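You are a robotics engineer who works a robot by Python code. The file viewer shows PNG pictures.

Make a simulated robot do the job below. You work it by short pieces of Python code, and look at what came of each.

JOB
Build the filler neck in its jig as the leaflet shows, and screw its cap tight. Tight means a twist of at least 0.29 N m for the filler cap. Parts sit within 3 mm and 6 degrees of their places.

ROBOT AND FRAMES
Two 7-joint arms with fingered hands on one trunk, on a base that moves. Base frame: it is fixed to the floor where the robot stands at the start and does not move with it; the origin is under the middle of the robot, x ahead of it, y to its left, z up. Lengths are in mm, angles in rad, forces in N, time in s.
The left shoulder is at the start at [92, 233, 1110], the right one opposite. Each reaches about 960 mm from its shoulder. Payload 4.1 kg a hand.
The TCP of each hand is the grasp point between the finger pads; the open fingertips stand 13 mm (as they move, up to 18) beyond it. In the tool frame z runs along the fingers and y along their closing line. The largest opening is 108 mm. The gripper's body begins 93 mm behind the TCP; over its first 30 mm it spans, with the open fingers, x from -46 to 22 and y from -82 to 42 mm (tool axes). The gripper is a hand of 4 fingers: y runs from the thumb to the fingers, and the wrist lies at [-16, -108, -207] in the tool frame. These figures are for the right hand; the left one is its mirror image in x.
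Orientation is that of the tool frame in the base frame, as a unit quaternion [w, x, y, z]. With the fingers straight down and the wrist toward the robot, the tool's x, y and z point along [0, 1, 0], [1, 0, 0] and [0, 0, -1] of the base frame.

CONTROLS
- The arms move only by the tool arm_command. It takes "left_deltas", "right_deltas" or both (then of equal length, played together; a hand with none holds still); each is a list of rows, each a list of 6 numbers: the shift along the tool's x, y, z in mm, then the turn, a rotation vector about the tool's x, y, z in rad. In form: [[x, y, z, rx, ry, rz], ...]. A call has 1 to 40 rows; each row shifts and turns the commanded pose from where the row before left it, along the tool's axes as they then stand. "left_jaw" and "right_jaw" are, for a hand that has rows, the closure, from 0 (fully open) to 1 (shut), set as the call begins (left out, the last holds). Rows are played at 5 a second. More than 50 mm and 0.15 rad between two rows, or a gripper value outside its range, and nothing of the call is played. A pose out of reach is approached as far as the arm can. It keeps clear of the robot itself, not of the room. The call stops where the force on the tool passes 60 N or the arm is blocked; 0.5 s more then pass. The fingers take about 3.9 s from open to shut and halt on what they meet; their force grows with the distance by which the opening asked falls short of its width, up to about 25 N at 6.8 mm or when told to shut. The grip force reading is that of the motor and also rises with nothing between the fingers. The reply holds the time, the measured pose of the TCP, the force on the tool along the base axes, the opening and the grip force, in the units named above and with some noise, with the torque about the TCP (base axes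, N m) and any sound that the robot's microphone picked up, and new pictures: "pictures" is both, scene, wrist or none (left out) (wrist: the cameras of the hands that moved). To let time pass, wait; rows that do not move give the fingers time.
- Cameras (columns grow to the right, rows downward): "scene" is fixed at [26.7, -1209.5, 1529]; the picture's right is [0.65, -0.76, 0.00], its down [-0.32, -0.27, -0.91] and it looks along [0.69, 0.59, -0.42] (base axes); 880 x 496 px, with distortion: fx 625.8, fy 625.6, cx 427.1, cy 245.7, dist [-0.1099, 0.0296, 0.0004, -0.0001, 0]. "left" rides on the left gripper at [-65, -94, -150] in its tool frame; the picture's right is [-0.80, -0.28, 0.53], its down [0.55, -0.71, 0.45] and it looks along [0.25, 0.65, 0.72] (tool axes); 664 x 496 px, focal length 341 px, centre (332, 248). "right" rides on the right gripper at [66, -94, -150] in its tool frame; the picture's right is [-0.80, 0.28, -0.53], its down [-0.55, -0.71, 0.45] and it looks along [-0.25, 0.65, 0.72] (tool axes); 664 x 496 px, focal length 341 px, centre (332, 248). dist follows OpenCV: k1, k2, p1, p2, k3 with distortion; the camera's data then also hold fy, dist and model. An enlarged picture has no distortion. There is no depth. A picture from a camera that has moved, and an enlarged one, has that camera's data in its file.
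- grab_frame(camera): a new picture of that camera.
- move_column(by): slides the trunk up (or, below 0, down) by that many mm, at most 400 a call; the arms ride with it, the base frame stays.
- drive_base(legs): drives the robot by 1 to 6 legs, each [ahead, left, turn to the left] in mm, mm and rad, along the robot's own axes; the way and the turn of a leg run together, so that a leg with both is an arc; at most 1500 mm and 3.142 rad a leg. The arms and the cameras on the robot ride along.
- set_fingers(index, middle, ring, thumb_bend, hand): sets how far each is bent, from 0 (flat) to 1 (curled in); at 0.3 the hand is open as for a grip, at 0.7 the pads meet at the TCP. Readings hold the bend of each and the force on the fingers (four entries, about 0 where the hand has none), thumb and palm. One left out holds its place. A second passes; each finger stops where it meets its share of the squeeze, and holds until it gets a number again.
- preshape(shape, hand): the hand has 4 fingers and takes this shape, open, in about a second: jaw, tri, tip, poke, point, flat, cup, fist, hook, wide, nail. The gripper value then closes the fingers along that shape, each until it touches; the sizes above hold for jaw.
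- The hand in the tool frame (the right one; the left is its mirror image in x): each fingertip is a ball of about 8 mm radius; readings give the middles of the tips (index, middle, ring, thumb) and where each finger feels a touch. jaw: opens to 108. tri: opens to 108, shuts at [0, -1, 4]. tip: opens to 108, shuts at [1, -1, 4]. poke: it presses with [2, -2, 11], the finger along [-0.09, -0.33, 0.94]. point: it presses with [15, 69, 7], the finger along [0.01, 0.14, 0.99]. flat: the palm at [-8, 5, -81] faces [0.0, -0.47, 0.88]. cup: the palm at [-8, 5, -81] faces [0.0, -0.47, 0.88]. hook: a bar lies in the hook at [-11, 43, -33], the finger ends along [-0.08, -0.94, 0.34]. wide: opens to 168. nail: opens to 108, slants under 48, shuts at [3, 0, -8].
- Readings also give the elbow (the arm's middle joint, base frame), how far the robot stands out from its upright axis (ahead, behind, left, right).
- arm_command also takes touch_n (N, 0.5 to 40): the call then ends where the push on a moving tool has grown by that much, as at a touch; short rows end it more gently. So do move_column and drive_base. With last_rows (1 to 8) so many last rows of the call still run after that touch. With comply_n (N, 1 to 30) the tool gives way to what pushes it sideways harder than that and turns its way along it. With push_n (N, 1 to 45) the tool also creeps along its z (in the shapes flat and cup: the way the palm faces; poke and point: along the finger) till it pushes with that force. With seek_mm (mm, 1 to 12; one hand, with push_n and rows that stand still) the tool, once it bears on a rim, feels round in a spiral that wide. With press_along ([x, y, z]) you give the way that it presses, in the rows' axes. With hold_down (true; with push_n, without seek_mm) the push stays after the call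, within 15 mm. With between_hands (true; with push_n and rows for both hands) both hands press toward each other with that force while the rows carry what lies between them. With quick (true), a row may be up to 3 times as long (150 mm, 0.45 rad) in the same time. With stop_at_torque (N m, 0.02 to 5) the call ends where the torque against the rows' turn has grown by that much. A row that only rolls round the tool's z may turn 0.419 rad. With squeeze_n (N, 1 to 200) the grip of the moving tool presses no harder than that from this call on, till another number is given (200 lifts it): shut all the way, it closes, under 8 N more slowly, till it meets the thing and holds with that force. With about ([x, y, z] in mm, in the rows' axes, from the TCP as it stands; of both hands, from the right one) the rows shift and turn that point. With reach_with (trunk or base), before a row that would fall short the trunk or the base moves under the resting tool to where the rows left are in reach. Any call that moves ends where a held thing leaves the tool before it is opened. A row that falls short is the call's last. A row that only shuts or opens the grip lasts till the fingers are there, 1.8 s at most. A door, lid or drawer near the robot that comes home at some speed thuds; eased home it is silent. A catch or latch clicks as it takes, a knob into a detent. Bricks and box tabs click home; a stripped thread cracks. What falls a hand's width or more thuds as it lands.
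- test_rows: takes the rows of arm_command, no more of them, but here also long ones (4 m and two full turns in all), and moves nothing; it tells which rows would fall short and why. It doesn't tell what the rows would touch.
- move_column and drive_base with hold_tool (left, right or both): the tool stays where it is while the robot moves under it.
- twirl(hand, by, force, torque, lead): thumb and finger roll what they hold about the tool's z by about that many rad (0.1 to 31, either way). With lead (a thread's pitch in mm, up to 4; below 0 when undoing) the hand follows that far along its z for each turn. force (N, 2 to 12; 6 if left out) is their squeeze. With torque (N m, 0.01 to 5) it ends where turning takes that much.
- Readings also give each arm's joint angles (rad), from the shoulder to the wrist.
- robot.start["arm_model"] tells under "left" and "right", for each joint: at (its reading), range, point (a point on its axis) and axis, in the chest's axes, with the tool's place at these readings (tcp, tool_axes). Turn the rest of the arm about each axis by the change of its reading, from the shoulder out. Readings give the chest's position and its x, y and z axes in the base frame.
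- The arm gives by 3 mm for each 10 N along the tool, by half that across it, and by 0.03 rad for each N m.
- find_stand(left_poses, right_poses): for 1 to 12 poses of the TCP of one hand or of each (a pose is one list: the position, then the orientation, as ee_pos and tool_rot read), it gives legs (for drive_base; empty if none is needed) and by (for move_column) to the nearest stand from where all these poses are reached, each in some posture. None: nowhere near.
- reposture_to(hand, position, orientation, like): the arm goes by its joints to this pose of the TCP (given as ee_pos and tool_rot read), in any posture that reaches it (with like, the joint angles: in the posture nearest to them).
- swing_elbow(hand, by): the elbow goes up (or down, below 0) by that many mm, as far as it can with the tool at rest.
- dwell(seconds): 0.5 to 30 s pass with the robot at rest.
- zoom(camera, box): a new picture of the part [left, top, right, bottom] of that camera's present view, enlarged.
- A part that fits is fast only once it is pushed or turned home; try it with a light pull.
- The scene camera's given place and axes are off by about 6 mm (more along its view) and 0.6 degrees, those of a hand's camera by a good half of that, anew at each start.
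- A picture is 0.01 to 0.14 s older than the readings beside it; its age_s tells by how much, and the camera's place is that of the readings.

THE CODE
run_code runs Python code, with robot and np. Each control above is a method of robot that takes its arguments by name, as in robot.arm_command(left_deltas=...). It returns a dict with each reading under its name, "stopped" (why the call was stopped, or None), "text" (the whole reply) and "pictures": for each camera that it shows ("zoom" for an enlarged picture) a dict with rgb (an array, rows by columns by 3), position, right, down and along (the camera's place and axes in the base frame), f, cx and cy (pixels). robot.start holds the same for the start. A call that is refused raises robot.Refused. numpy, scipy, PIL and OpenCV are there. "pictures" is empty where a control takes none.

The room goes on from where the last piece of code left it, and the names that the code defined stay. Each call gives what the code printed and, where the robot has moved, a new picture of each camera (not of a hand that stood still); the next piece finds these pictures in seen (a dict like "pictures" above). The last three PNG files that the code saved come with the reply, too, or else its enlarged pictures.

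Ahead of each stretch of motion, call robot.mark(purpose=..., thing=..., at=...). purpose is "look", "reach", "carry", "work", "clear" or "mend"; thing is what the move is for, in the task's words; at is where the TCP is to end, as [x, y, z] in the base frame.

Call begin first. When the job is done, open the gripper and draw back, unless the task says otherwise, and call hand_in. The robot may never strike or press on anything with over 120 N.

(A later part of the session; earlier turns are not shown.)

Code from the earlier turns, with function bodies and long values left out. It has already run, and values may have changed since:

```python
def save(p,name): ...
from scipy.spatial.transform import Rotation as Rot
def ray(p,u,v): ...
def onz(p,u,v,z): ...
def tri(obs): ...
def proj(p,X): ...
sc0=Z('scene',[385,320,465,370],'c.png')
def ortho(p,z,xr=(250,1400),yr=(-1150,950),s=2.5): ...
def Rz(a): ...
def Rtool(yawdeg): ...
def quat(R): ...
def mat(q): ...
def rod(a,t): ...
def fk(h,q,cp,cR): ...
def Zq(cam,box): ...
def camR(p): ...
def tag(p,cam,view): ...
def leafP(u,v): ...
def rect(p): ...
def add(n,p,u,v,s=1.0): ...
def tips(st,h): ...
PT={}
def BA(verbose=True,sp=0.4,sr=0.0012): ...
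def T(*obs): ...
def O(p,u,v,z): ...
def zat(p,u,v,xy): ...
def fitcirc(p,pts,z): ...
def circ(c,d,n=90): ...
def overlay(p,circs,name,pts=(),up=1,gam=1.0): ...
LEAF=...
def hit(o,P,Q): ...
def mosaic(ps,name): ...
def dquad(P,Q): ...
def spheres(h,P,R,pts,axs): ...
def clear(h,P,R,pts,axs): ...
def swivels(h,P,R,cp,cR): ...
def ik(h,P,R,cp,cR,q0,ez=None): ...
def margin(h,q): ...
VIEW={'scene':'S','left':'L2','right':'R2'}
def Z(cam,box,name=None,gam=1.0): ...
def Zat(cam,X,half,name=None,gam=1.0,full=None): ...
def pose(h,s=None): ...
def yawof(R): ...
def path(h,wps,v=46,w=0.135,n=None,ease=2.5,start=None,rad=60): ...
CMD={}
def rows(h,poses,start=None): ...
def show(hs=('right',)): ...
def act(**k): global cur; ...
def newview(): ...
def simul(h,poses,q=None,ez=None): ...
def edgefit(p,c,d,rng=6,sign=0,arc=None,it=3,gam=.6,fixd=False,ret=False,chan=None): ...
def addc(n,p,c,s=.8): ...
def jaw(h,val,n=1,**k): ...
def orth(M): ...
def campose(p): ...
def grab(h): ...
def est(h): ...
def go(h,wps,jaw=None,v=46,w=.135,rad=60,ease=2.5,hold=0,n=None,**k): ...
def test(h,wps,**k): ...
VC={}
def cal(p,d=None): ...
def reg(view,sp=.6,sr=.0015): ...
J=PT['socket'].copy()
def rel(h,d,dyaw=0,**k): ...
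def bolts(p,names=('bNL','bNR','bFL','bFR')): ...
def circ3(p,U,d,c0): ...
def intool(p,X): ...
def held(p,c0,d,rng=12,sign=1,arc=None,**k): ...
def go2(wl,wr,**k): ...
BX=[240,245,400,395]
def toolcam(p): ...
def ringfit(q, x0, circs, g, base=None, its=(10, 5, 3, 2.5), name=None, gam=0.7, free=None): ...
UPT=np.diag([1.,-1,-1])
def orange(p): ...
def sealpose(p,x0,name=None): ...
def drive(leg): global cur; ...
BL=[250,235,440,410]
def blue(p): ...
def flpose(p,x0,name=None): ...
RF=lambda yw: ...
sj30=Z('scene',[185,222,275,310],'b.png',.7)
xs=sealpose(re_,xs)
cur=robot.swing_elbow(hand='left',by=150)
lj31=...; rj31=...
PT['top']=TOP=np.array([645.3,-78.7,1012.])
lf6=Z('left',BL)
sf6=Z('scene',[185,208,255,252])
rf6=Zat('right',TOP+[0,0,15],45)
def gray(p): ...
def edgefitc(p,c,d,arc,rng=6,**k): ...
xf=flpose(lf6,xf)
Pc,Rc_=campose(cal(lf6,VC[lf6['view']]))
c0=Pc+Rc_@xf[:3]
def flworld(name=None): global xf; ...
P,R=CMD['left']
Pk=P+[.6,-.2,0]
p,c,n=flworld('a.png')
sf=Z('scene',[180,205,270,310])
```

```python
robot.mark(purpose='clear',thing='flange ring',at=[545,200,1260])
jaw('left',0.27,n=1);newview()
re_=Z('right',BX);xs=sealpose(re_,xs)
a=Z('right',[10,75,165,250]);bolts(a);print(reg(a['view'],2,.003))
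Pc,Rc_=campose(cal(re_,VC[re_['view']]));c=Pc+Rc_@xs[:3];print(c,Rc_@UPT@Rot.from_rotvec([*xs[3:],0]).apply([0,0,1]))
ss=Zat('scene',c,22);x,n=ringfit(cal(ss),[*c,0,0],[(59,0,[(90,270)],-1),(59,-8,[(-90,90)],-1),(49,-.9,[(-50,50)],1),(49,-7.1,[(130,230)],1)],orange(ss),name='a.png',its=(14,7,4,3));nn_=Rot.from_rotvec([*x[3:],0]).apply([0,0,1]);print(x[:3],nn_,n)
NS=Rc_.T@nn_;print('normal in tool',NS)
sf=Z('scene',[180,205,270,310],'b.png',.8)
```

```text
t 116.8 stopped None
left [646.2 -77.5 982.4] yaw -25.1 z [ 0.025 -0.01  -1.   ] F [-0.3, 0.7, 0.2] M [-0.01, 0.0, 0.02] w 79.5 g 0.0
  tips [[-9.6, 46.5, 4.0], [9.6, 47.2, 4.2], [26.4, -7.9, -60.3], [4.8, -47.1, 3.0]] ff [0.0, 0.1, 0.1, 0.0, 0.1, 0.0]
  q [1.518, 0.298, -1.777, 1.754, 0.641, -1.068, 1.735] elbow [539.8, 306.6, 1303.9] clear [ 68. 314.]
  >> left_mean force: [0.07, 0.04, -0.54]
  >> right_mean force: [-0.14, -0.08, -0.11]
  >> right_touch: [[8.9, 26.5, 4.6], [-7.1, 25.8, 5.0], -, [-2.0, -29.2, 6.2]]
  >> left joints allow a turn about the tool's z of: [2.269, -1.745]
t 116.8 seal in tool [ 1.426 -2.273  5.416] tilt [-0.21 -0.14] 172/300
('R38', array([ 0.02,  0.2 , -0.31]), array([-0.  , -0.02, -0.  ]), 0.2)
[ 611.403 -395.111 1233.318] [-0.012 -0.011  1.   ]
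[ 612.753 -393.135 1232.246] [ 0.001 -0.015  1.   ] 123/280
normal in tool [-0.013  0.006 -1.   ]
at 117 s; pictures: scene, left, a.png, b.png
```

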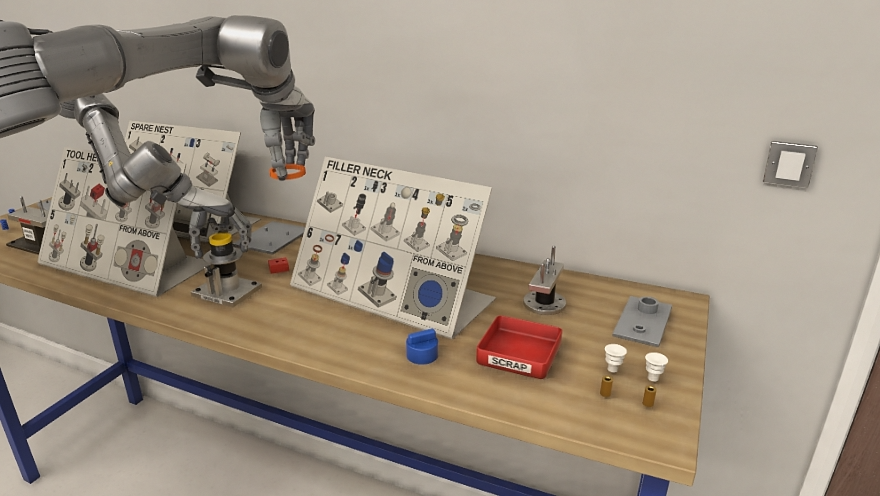

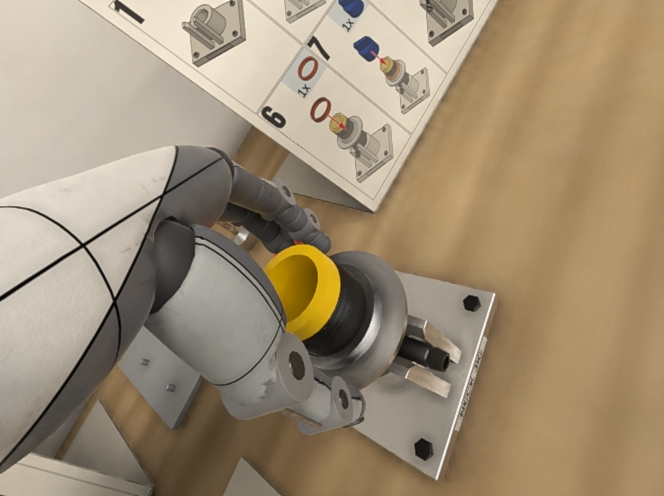

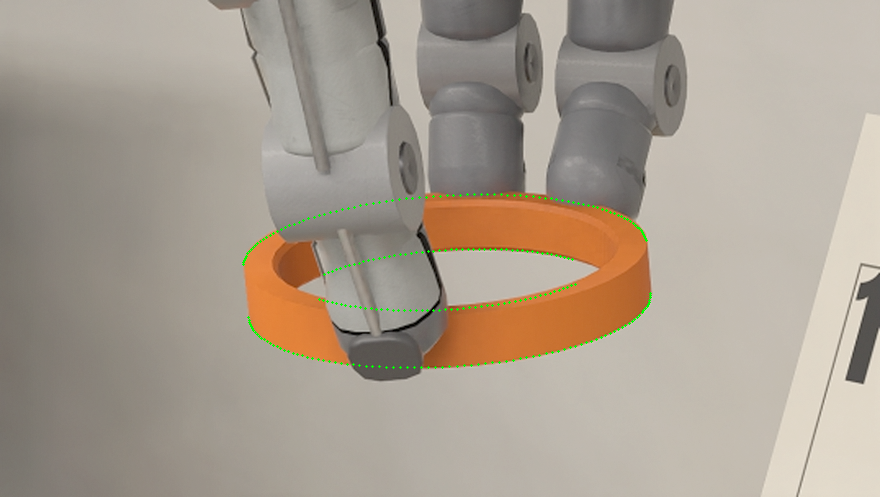

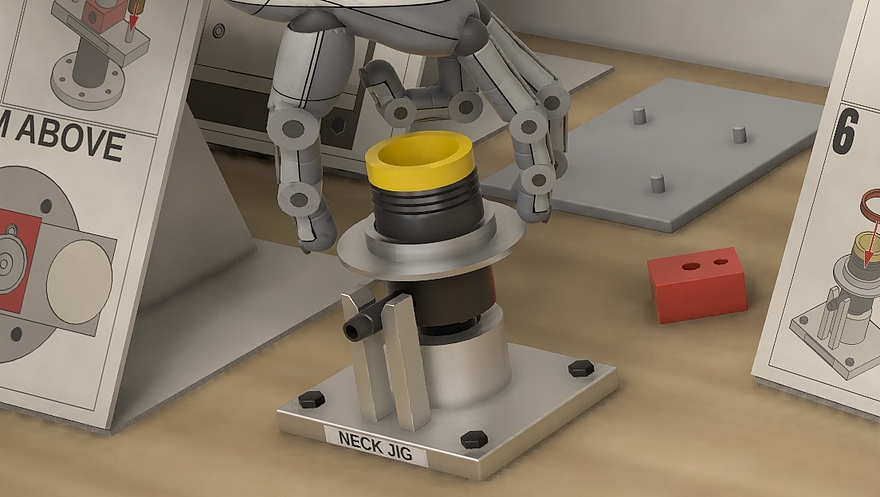

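```python
NSa=np.array([-.006,-.001,-1]);NSa/=np.linalg.norm(NSa)
def level(yw,ntool):
    R=Rtool(yw);n=R@ntool;return Rot.from_rotvec(np.cross(n,[0,0,1])).as_matrix()@R
RS=level(15,NSa);tg=TOP-RS@[1.4,-2.4,0]
P,R=CMD['left']
pl=path('left',[([P[0],P[1],1225],R),([545,200,1265],-20)],start=CMD['left'])
pr=[CMD['right']]*6+path('right',[([tg[0],tg[1]-10,1110],RS),([tg[0],tg[1],1040],RS)],start=CMD['right'],v=38,ease=3.5)
n=max(len(pl),len(pr));pl+=[pl[-1]]*(n-len(pl));pr+=[pr[-1]]*(n-len(pr))
print(robot.test_rows(left_deltas=rows('left',pl,CMD['left']),right_deltas=rows('right',pr,CMD['right']))['text'])
cp=np.array(cur['chest position']);cR=np.array(cur['chest axes']).T;ql=np.array(cur['left_joint angles']);qr=np.array(cur['right_joint angles']);mins=[]
for a,b in zip(pl,pr):
    ql,_=ik('left',*a,cp,cR,ql);qr,_=ik('right',*b,cp,cR,qr);fl_=fk('left',ql,cp,cR);fr_=fk('right',qr,cp,cR);A=spheres('left',*fl_);Bq=spheres('right',*fr_)
    mins.append([(np.linalg.norm(A[:,None,:3]-Bq[None,:,:3],axis=2)-A[:,None,3]-Bq[None,:,3]).min(),clear('left',*fl_)[0],clear('right',*fr_)[0],min(dquad(np.array([a[0]+a[1]@[0,y,15] for y in(-55,0,55)]),Q).min() for Q in LEAF)])
mins=np.array(mins);print(np.round(mins.T))
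if mins.min()>35:
    robot.mark(purpose='carry',thing='seal ring',at=[647,-79,992])
    act(left_deltas=rows('left',pl,CMD['left']),right_deltas=rows('right',pr,CMD['right']));newview()
    if cur['stopped'] is None: CMD['left']=pl[-1];CMD['right']=pr[-1]
```

```text
left hand would fall short: row 14 (row 14: joint 4, 6 at its end (1 is at the shoulder); short by 17.0 mm and 0.0 rad; another posture of the arm reaches the last pose; with reach_with the robot looks for a place from which the rows are in reach)
left fingertips at the last pose, as now bent (base frame): [[585.0, 173.0, 1263.0], [592.0, 191.0, 1263.0], [546.0, 226.0, 1327.0], [501.0, 219.0, 1264.0]]
right fingertips at the last pose, as now bent (base frame): [[675.0, -61.0, 1035.0], [680.0, -79.0, 1036.0], [651.0, -106.0, 1111.0], [614.0, -91.0, 1037.0]]
[[283. 272. 261. 247. 238. 238. 256. 280. 295. 301. 309. 319. 316. 292. 256. 224. 204. 201. 205. 208.]
 [ 71.  81.  92. 106. 130. 147. 141. 123. 112. 114. 120. 126.  56.  64.  64.  64.  64.  64.  64.  64.]
 [274. 274. 274. 274. 274. 274. 271. 263. 252. 237. 223. 208. 193. 179. 167. 154. 130. 120. 117. 115.]
 [ 97. 100. 107. 118. 132. 143. 136. 116.  99.  93.  98. 104. 108. 110. 110. 110. 110. 110. 110. 110.]]
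t 121.3 stopped None
left [ 553.3  178.5 1262.6] yaw -20.5 z [ 0.001  0.003 -1.   ] F [-1.0, 0.2, 0.2] M [0.0, -0.01, 0.05] w 79.6 g 0.0
  tips [[-9.6, 46.5, 4.0], [10.3, 47.0, 4.0], [26.4, -7.9, -60.3], [4.8, -47.1, 3.0]] ff [0.0, 0.0, 0.0, 0.0, 0.0, 0.1]
  q [1.166, 0.73, -0.557, 2.522, 1.189, -2.012, 1.304] elbow [487.6, 506.1, 1267.9] clear [ 56. 299.]
right [ 636.4 -212.8 1163.9] yaw 21.3 z [ 0.003  0.005 -1.   ] F [-0.1, 0.2, -0.8] M [0.02, -0.01, 0.02] w 48.8 g 7.9
  tips [[10.2, 30.9, 5.3], [-9.2, 31.2, 4.0], [-27.0, -4.3, -71.6], [-3.8, -36.0, 2.9]] ff [3.4, 3.3, 0.0, 0.0, 5.8, 0.0]
  q [1.079, 1.578, -1.075, 2.318, 1.185, -0.923, 0.81] elbow [281.2, -494.5, 1386.9] clear [196. 380.]
  >> left hand out of reach, approached as far as the arm can: row 13 (row 13: joint 4, 6 at its end (1 is at the shoulder); short by 8.0 mm and 0.0 rad)
  >> right_touch: [[9.0, 26.2, 5.5], [-7.6, 23.9, 4.7], -, [-2.4, -29.8, 5.7]]
  >> left joints allow a turn about the tool's z of: [4.363, 0.0]
  >> right joints allow a turn about the tool's z of: [2.094, -3.665]
at 121 s; pictures: scene, right, left
```

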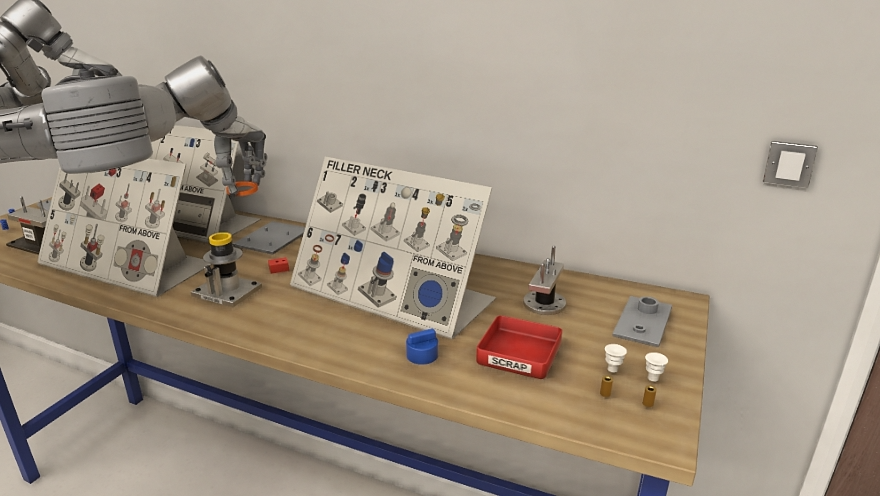

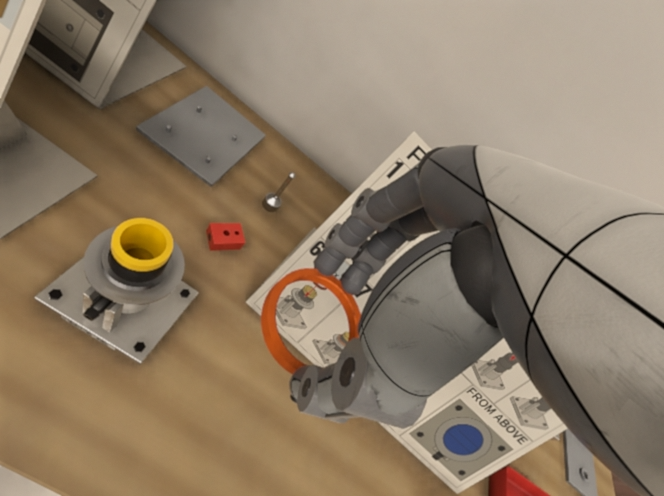

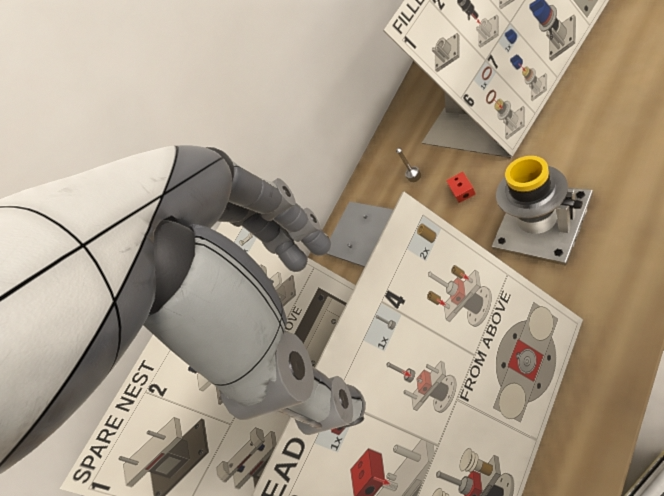

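```python
CMD['left']=est('left');print(pr[12][0],est('right')[0]);CMD['right']=pr[12]
def topnow(c0,cams=('right','left','scene'),rng=10):
    ob=[]
    for cam in cams:
        if cam!='scene':
            a=Zat(cam,J-[0,0,15],75 if cam=='right' else 55);bolts(a);print(reg(a['view'],2,.003),end=' ')
        p=Zat(cam,c0,30 if cam!='right' else 50);f=edgefit(p,c0,35.72,sign=1,rng=rng);print(cam,f);ob.append((cal(p),*proj(cal(p),f[0])[0]))
    X=tri(ob);print(X);return X[0]
TOP=topnow(TOP+[1,0,0],rng=14)
sf=Z('scene',[185,222,270,310],'b.png',.7)
print('disc',edgefitc(sf,[TOP[0],TOP[1],966],84,[(-80,80)],rng=5,fixd=True),'collar',edgefitc(sf,[TOP[0],TOP[1],977.7],49.2,[(-70,70)],rng=5,fixd=True,sign=1))
tg=TOP-RS@[1.4,-2.4,0]
go('right',[([tg[0],tg[1]-10,1105],RS),([tg[0],tg[1],1038],RS)],v=36,ease=2.5,rad=45,hold=1)
```

```text
[ 634.523 -212.957 1162.814] [ 636.822 -212.706 1164.017]
('R39', array([-0.09,  1.38, -0.85]), array([-0.07, -0.03, -0.04]), 0.1) right (array([ 645.854,  -79.016, 1012.   ]), 35.87, '120/120')
('L39', array([-0.06, -1.2 ,  0.57]), array([ 0.06, -0.07, -0.05]), 0.5) left (array([ 645.881,  -79.111, 1012.   ]), 35.82, '120/120')
scene (array([ 646.189,  -78.592, 1012.   ]), 35.8, '120/120')
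(array([ 645.842,  -79.061, 1012.169]), [0.1, 0.1, 0.1])
disc (array([646.001, -78.764, 966.   ]), 84.0, '77/80') collar (array([644.957, -82.296, 977.7  ]), 49.2, '35/70')
t 123.6 stopped None
right [ 649.8  -76.9 1035.6] yaw 15.4 z [ 0.002 -0.004 -1.   ] F [0.2, 0.6, -0.5] M [0.01, 0.01, -0.01] w 49.1 g 7.7
  tips [[10.2, 30.9, 5.3], [-9.2, 31.2, 4.0], [-27.0, -4.3, -71.6], [-2.6, -35.7, 1.9]] ff [3.4, 3.3, 0.1, 0.0, 6.0, 0.0]
  q [0.974, 1.1, -1.232, 2.267, 0.627, -1.194, 1.255] elbow [394.7, -427.2, 1259.7] clear [112. 327.]
  >> right_touch: [[8.5, 26.3, 5.4], [-8.6, 25.8, 5.3], -, [-2.7, -30.2, 5.0]]
  >> right joints allow a turn about the tool's z of: [1.745, -4.014]
  est [ 649.838  -76.745 1036.078] cmd [ 648.522  -79.792 1038.   ] diff [ 1.315  3.047 -1.922] [ 0.097 -0.068  0.329]
at 124 s; pictures: scene, right, b.png
```

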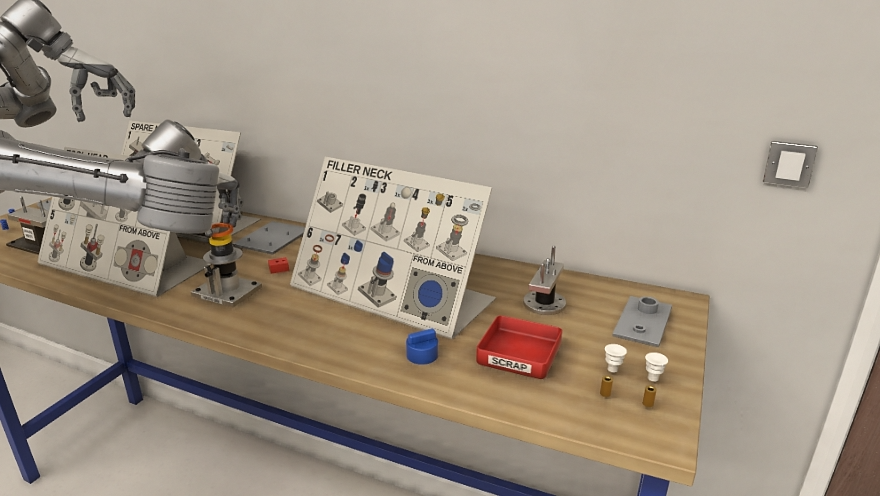

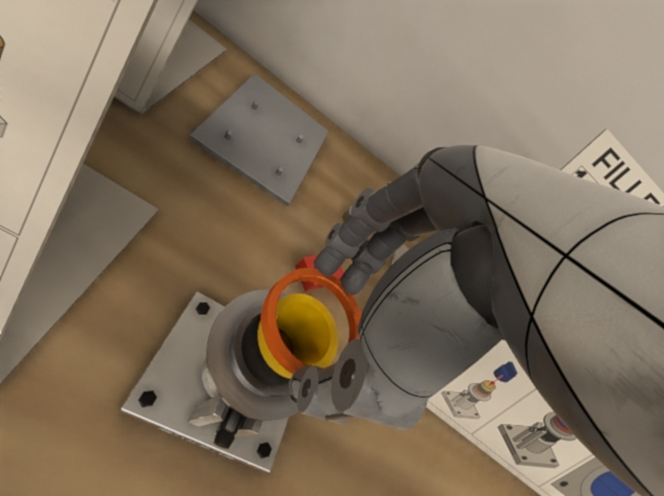

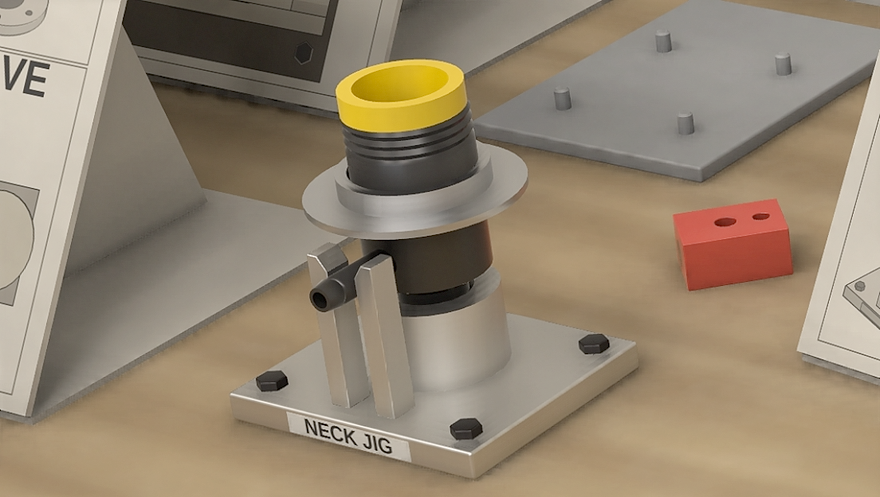

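```python
def regall():
    a=Z('right',[110,280,330,490]);bolts(a);print(reg(a['view'],2,.003))
    a=Z('left',[480,160,610,275]);bolts(a);print(reg(a['view'],2,.003))
def sealworld():
    global xs
    regall();p=Z('right',BX);xs=sealpose(p,xs,'a.png')
    Pc,Rc_=campose(cal(p,VC[p['view']]));c=Pc+Rc_@xs[:3];print('right',c,Rc_@UPT@Rot.from_rotvec([*xs[3:],0]).apply([0,0,1]),'strainer',edgefitc(p,TOP,35.72,[(120,240)],sign=1,fixd=True))
    ob=[(cal(p),*proj(cal(p),c)[0])]
    for cam,half,nm in(('left',42,'b.png'),('scene',22,'c.png')):
        q=Zat(cam,c-[0,0,8],half);x,n=ringfit(cal(q),[*c,0,0],[(59,0,[(90,270)],-1),(59,-8,[(-90,90)],-1),(49,-.9,[(-50,50)],1),(49,-7.1,[(130,230)],1)],orange(q),name=nm,its=(8,5,3));print(cam,x[:3],Rot.from_rotvec([*x[3:],0]).apply([0,0,1]),n)
        ob.append((cal(q),*proj(cal(q),x[:3])[0]))
    X=tri(ob);print('seal',X,'off',X[0]-TOP,tri(ob[:2])[0]-TOP);return X[0]
c=sealworld()
```

```text
('R40', array([0.43, 0.78, 0.02]), array([-0.02,  0.01, -0.02]), 0.2)
('L40', array([-0.06, -1.16,  0.66]), array([ 0.06, -0.07, -0.05]), 0.6)
t 123.6 seal in tool [ 1.572 -2.358  4.915] tilt [ 0.268 -0.352] 151/300
right [ 646.989  -76.661 1031.512] [0.005 0.001 1.   ] strainer (array([ 646.104,  -79.06 , 1012.169]), 35.72, '60/60')
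left [ 647.391  -77.295 1030.377] [ 0.002 -0.006  1.   ] 216/280
scene [ 623.397 -117.74  1049.813] [0.017 0.011 1.   ] 125/280
seal (array([ 646.508,  -76.471, 1031.736]), [0.3, 0.1, 0.4]) off [ 0.666  2.59  19.567] [ 0.942  2.471 19.486]
at 124 s; pictures: a.png, b.png, c.png
```

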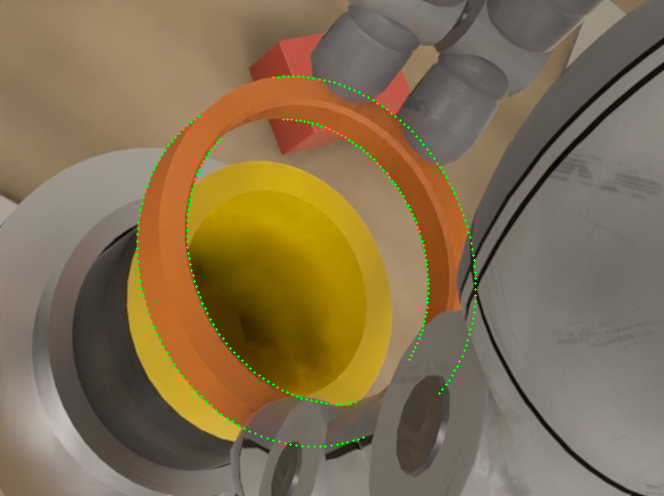

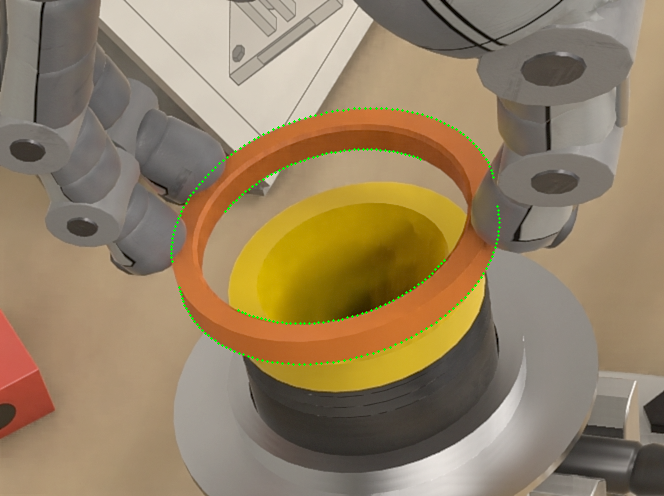

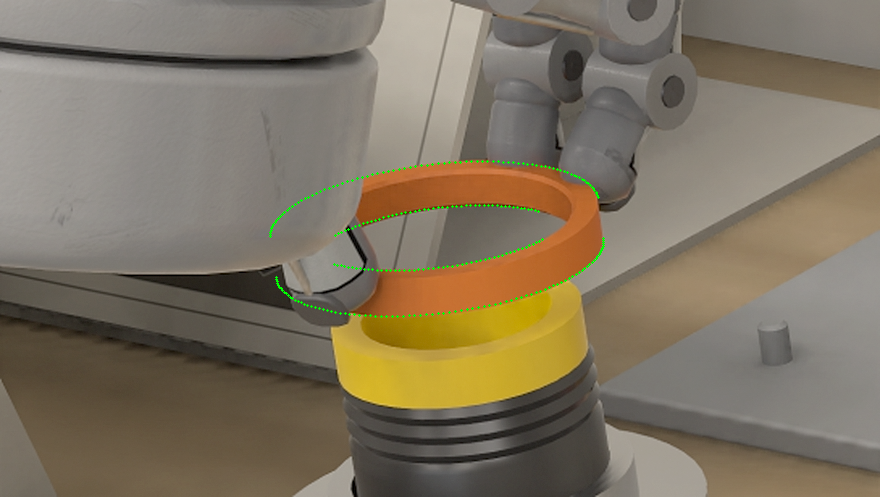

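```python
rel('right',[-.8,-2.3,-8],v=3,ease=.5,hold=2)
c=sealworld()
```

```text
t 125.1 stopped None
right [ 649.9  -80.  1029.3] yaw 14.9 z [ 0.002 -0.004 -1.   ] F [-0.5, -0.7, -0.5] M [-0.01, 0.0, -0.04] w 49.1 g 7.7
  tips [[10.2, 30.9, 5.3], [-9.2, 31.2, 4.0], [-27.0, -4.3, -71.6], [-2.6, -35.7, 1.9]] ff [3.3, 3.4, 0.0, 0.0, 5.9, 0.0]
  q [0.967, 1.105, -1.251, 2.265, 0.606, -1.183, 1.272] elbow [391.8, -430.4, 1259.3] clear [115. 330.]
  >> left_mean force: [0.06, -0.04, 0.2]
  >> right_mean force: [0.06, -0.17, 0.29]
  >> right_touch: [[9.3, 25.6, 5.0], [-8.2, 25.3, 5.0], -, [-2.1, -29.8, 4.9]]
  >> right joints allow a turn about the tool's z of: [1.745, -4.014]
  est [ 649.024  -80.247 1029.938] cmd [ 647.722  -82.092 1030.   ] diff [ 1.301  1.845 -0.062] [ 0.107 -0.103 -0.149]
('R41', array([-0.69,  0.92,  0.01]), array([-0.03, -0.02,  0.01]), 0.3)
('L41', array([-0.04, -1.18,  0.66]), array([ 0.06, -0.07, -0.05]), 0.6)
t 125.1 seal in tool [ 1.624 -2.595  4.595] tilt [ 0.094 -0.619] 163/300
right [ 644.322  -79.796 1025.115] [ 0.002 -0.006  1.   ] strainer (array([ 646.052,  -79.178, 1012.169]), 35.72, '59/60')
left [ 645.247  -80.448 1023.423] [ 0.004 -0.007  1.   ] 214/280
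scene [ 623.167 -117.51  1041.656] [0.018 0.009 1.   ] 130/280
seal (array([ 644.334,  -79.691, 1024.779]), [0.2, 0.2, 0.3]) off [-1.508 -0.631 12.609] [-0.986 -0.931 12.07 ]
at 125 s; pictures: scene, right, a.png, b.png, c.png
```

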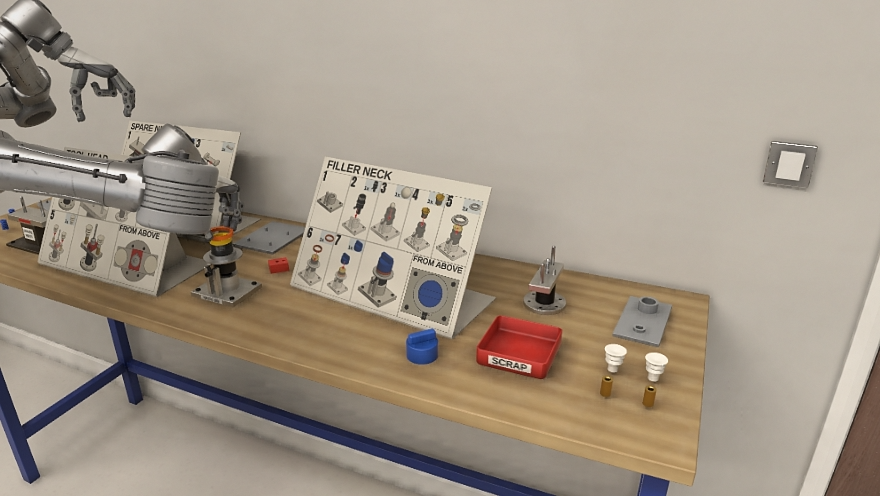

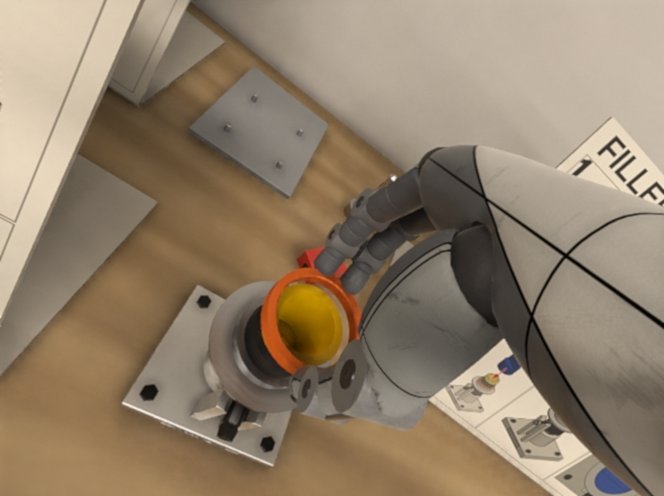

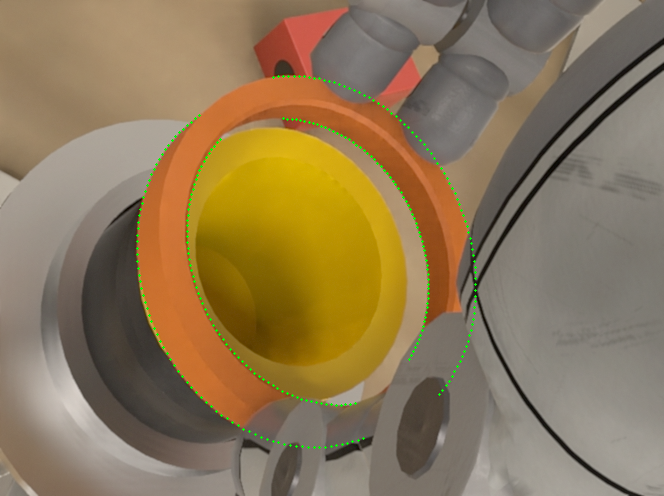

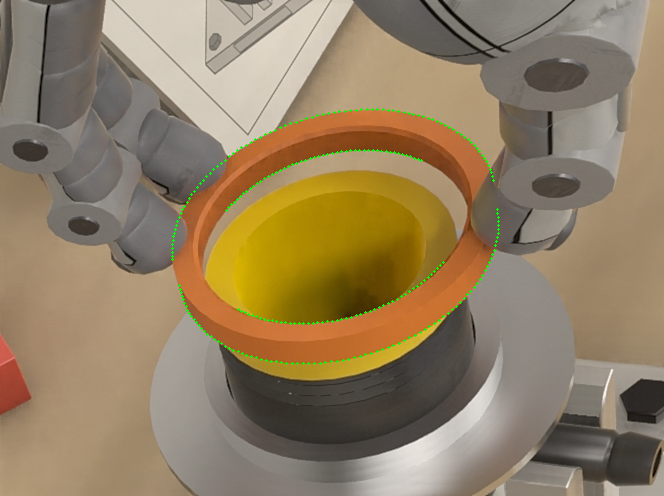

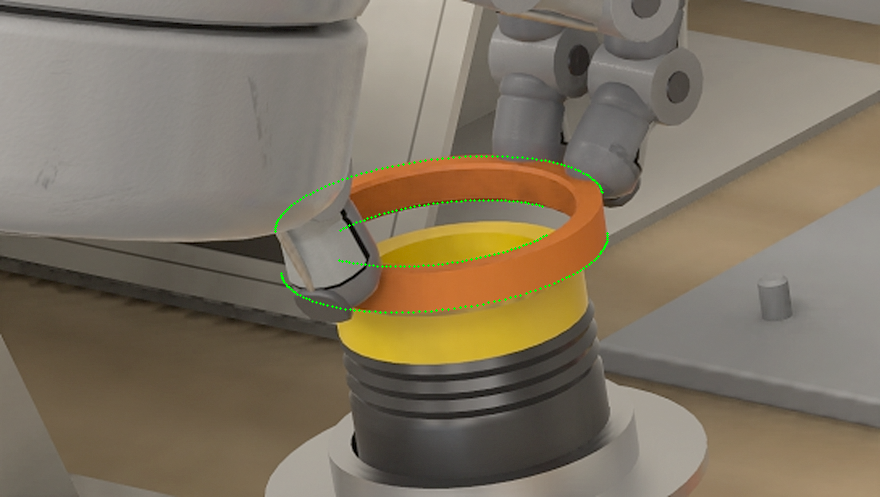

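```python
P,R=CMD['right'];Pk=P+[1.3,.6,0]
go('right',[(Pk+[0,0,-1.5],R),(Pk+[0,0,-44],R)],v=2.5,rad=.5,ease=1.5,touch_n=3)
if cur['stopped']: CMD['right']=(np.array([Pk[0],Pk[1],CMD['right'][0][2]]),R)
regall();p=Z('right',[200,220,420,430],'a.png',.7);Pc,Rc_=campose(cal(p,VC[p['view']]));print(Pc+Rc_@[1.5,-2.4,5.1])
Zat('left',TOP-[0,0,30],50,'b.png',.7);Z('scene',[185,215,270,300],'c.png',.7)
```

```text
t 129.4 stopped stopped in row 19 (right hand): the force on the tool changed by as much as was asked; the commanded pose now lies on the row's line, as far along as the tool got
right [647.7 -82.  991.2] yaw 14.9 z [ 0.002 -0.004 -1.   ] F [-0.3, 0.2, 1.8] M [-0.04, 0.0, -0.04] w 49.4 g 7.7
  tips [[10.2, 31.0, 3.6], [-9.1, 29.0, 4.3], [-27.0, -4.3, -71.6], [-2.6, -35.7, 1.9]] ff [3.6, 3.8, 0.1, 0.0, 6.7, 0.0]
  q [0.897, 1.066, -1.272, 2.211, 0.518, -1.145, 1.271] elbow [388.4, -426.8, 1231.0] clear [113. 330.]
  >> right_touch: [[8.4, 26.5, 5.6], [-7.3, 24.9, 5.6], -, [-1.8, -29.8, 5.2]]
  >> right joints allow a turn about the tool's z of: [1.745, -4.014]
  >> stopped in row 19 (right hand): the force on the tool changed by as much as was asked; the commanded pose now lies on the row's line, as far along as the tool got
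  est [647.883 -81.933 991.379] cmd [647.883 -81.933 991.379] diff [0. 0. 0.] [0. 0. 0.]
('R42', array([-0.39,  0.34, -0.03]), array([-0.  , -0.02, -0.01]), 0.1)
('L42', array([-0.11, -1.16,  0.73]), array([ 0.06, -0.07, -0.06]), 0.5)
[644.948 -80.981 986.085]
at 129 s; pictures: scene, right, a.png, b.png, c.png
```

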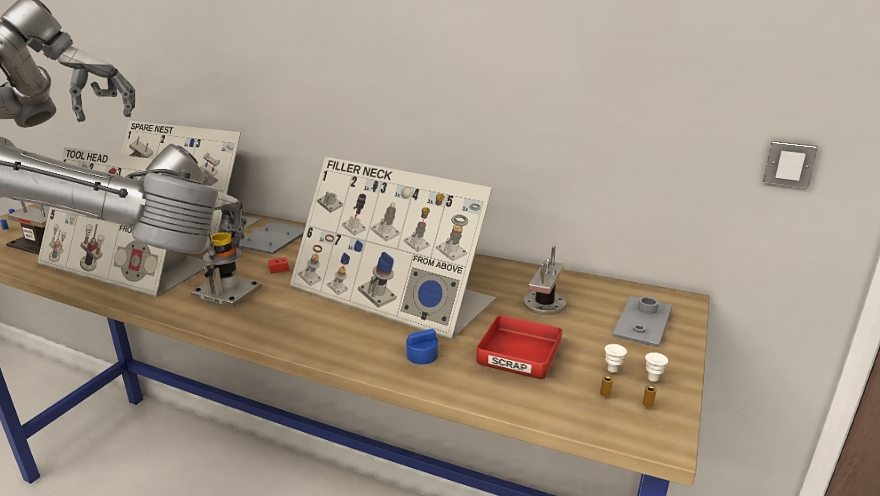

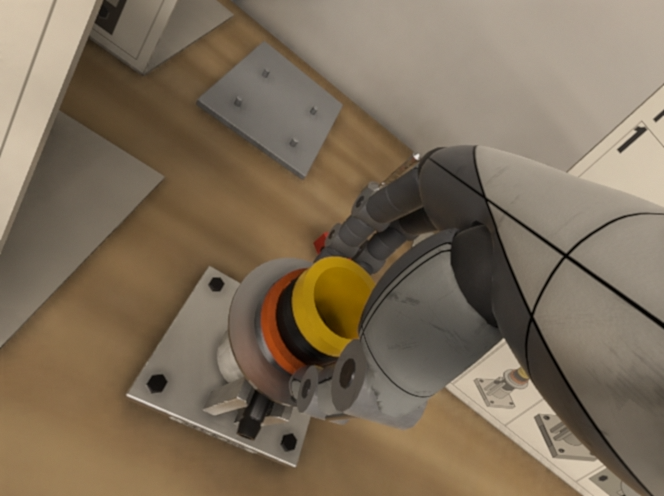

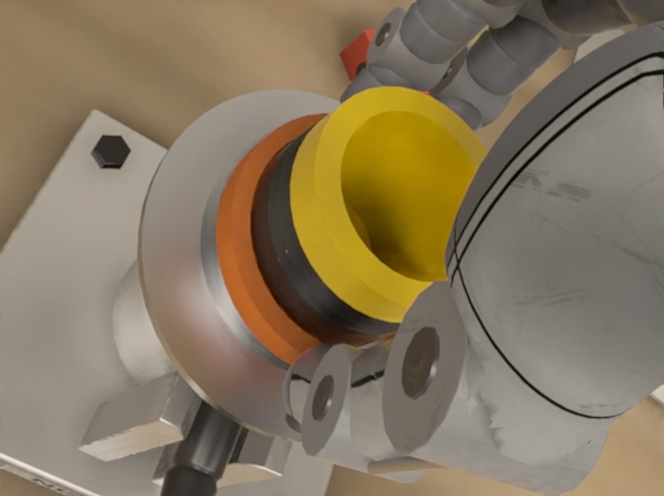

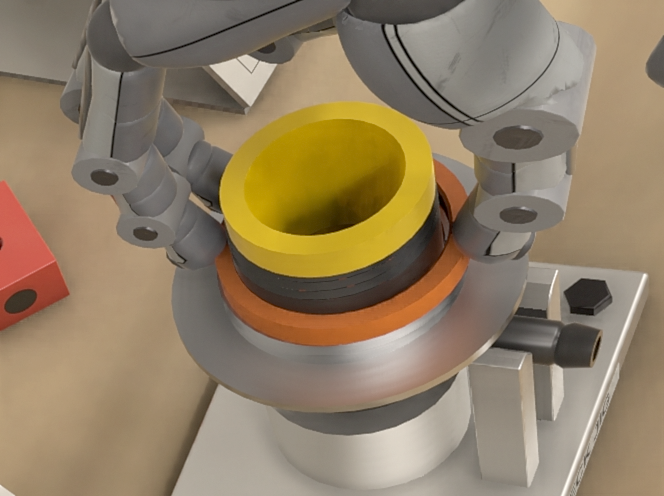

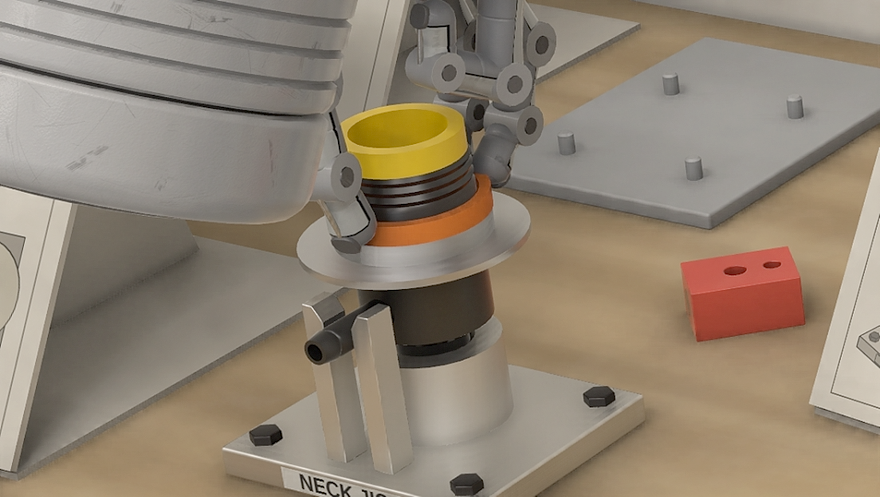

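```python
robot.mark(purpose='clear',thing='seal ring',at=[648,-81,1070])
jaw('right',0.27,n=1);newview()
sc0['view']='S'
cb=fitcirc(sc0,[(256,365),(290,408),(350,433),(410,440),(480,430),(540,398),(568,355)],881);print(cb);CP=cb[0]
q=cal(sc0);u=(q['position']-CP)*[1,1,0];u/=np.linalg.norm(u)
print('shoulder',zat(sc0,410,297,CP+u*29),'ridge top',zat(sc0,409,126,CP))
zr=zat(sc0,409,126,CP)[2];a=O(sc0,289,155,zr);b=O(sc0,527,97,zr);print('ridge',a,b,np.degrees(np.arctan2(*(b-a)[1::-1])))
P,R=CMD['right']
wr=[([P[0],P[1],1085],R),([690,-330,1075],0),([CP[0]+1,CP[1]-1,1010],-20),([CP[0]+1,CP[1]-1,940],-20)]
ps=test('right',wr,rad=45);simul('right',ps[::3]+ps[-1:]+[(np.array([CP[0],CP[1],904]),Rtool(-20))])
```

```text
t 130.9 stopped None
right [648.1 -81.8 991.2] yaw 14.9 z [ 0.002 -0.004 -1.   ] F [-0.6, 0.2, -0.3] M [-0.01, -0.01, -0.02] w 78.5 g 0.0
  tips [[8.9, 47.1, 4.4], [-8.8, 47.4, 3.3], [-27.3, -7.2, -60.4], [-4.5, -48.4, 2.3]] ff [0.0, 0.0, 0.0, 0.0, 0.1, 0.0]
  q [0.897, 1.066, -1.272, 2.211, 0.518, -1.145, 1.271] elbow [388.4, -426.8, 1231.0] clear [114. 330.]
  >> left_mean force: [0.22, 0.07, 0.19]
  >> right_mean force: [0.1, 0.25, 0.44]
  >> right joints allow a turn about the tool's z of: [1.745, -4.014]
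(array([ 739.11 , -575.457,  881.   ]), np.float64(58.56), array([-0.01, -0.04, -0.03,  0.14,  0.07, -0.29,  0.16]))
shoulder [ 717.427 -594.715  911.664] ridge top [ 739.18  -575.536  929.583]
ridge [ 717.608 -565.384  929.583] [ 760.849 -585.565  929.583] -25.019517055403682
17 every row is in reach
right fingertips at the last pose, as now bent (base frame): [[788.0, -584.0, 933.0], [781.0, -601.0, 934.0], [724.0, -599.0, 998.0], [693.0, -564.0, 936.0]]
right [ 649.  -81. 1006.] e0 m0.30 [116. 327.] elb [ 392. -426. 1241.] [ 0.92  1.08 -1.26  2.22  0.56 -1.15  1.26]
right [ 658. -134. 1083.] e0 m0.24 [129. 335.] elb [ 366. -456. 1296.] [ 0.98  1.24 -1.13  2.28  0.78 -1.17  1.19]
right [ 679. -261. 1078.] e0 m0.37 [122. 355.] elb [ 301. -493. 1310.] [ 0.8   1.41 -0.97  2.14  0.87 -1.01  1.04]
right [ 701. -386. 1060.] e0 m0.61 [113. 374.] elb [ 271. -504. 1316.] [ 0.69  1.48 -0.91  1.91  0.97 -0.87  0.92]
right [ 726. -509. 1028.] e0 m0.95 [ 97. 392.] elb [ 280. -500. 1300.] [ 0.68  1.43 -0.93  1.56  1.07 -0.77  0.78]
right [ 740. -576.  954.] e0 m1.19 [ 61. 402.] elb [ 310. -480. 1252.] [ 0.68  1.28 -0.97  1.22  1.11 -0.65  0.65]
right [ 740. -576.  940.] e0 m1.16 [ 54. 402.] elb [ 313. -477. 1244.] [ 0.67  1.25 -0.97  1.2   1.1  -0.63  0.65]
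right [ 739. -575.  904.] e0 m1.09 [ 37. 403.] elb [ 319. -468. 1223.] [ 0.65  1.2  -0.98  1.13  1.08 -0.58  0.64]
at 131 s; pictures: scene, right
```

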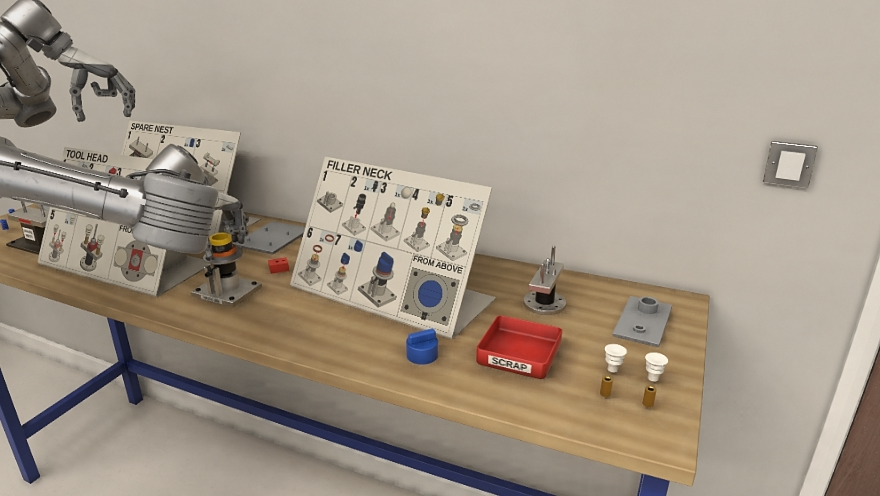

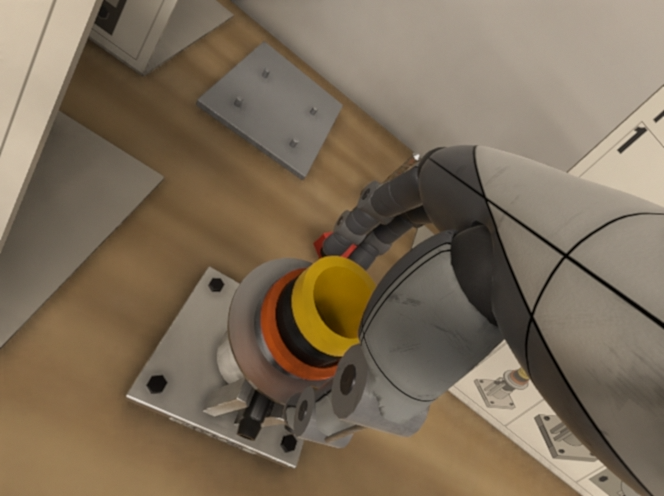

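```python
robot.mark(purpose='reach',thing='filler cap',at=[741,-576,905])
wr=[([P[0],P[1],1085],R),([690,-330,1075],0),([CP[0]+1,CP[1]-1,1010],-20),([CP[0]+1,CP[1]-1,942],-20)]
go('right',wr,rad=45,jaw=.25)
rc1_=Zat('right',CP+[0,0,25],85,'a.png',.7);Z('scene',[380,280,480,370],'b.png',.8);Z('scene',[185,222,270,310],'c.png',.7)
def blue2(p): f=p['rgb'].astype(float);return (f[...,2]-f[...,0])/(f.sum(2)+20)
f=edgefitc(rc1_,CP,58.5,[(-85,30)],rng=14,chan=[1,0,-1],sign=1,fixd=True);print(f,intool(rc1_,f[0]),intool(rc1_,CP))
```

```text
t 135.1 stopped None
right [ 741.4 -576.9  942.3] yaw -20.1 z [-0.001  0.002 -1.   ] F [0.4, -0.6, -0.9] M [0.04, 0.03, 0.01] w 80.5 g 0.0
  tips [[8.3, 47.1, 4.4], [-8.5, 47.9, 3.7], [-27.2, -8.1, -60.2], [-4.5, -48.4, 2.3]] ff [0.0, 0.0, 0.0, 0.1, 0.0, 0.1]
  q [0.777, 1.311, -1.199, 1.229, 1.138, -0.545, 0.749] elbow [318.7, -480.0, 1271.6] clear [ 57. 403.]
  >> right joints allow a turn about the tool's z of: [1.571, 0.0]
  est [ 742.123 -577.386  942.679] cmd [ 740.11  -576.457  942.   ] diff [ 2.013 -0.928  0.679] [-0.018  0.056 -0.096]
(array([ 742.509, -574.182,  881.   ]), 58.5, '55/58') [ 3.498 -1.583 62.05 ] [ 1.133 -4.338 62.055]
at 135 s; pictures: scene, right, a.png, b.png, c.png
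```

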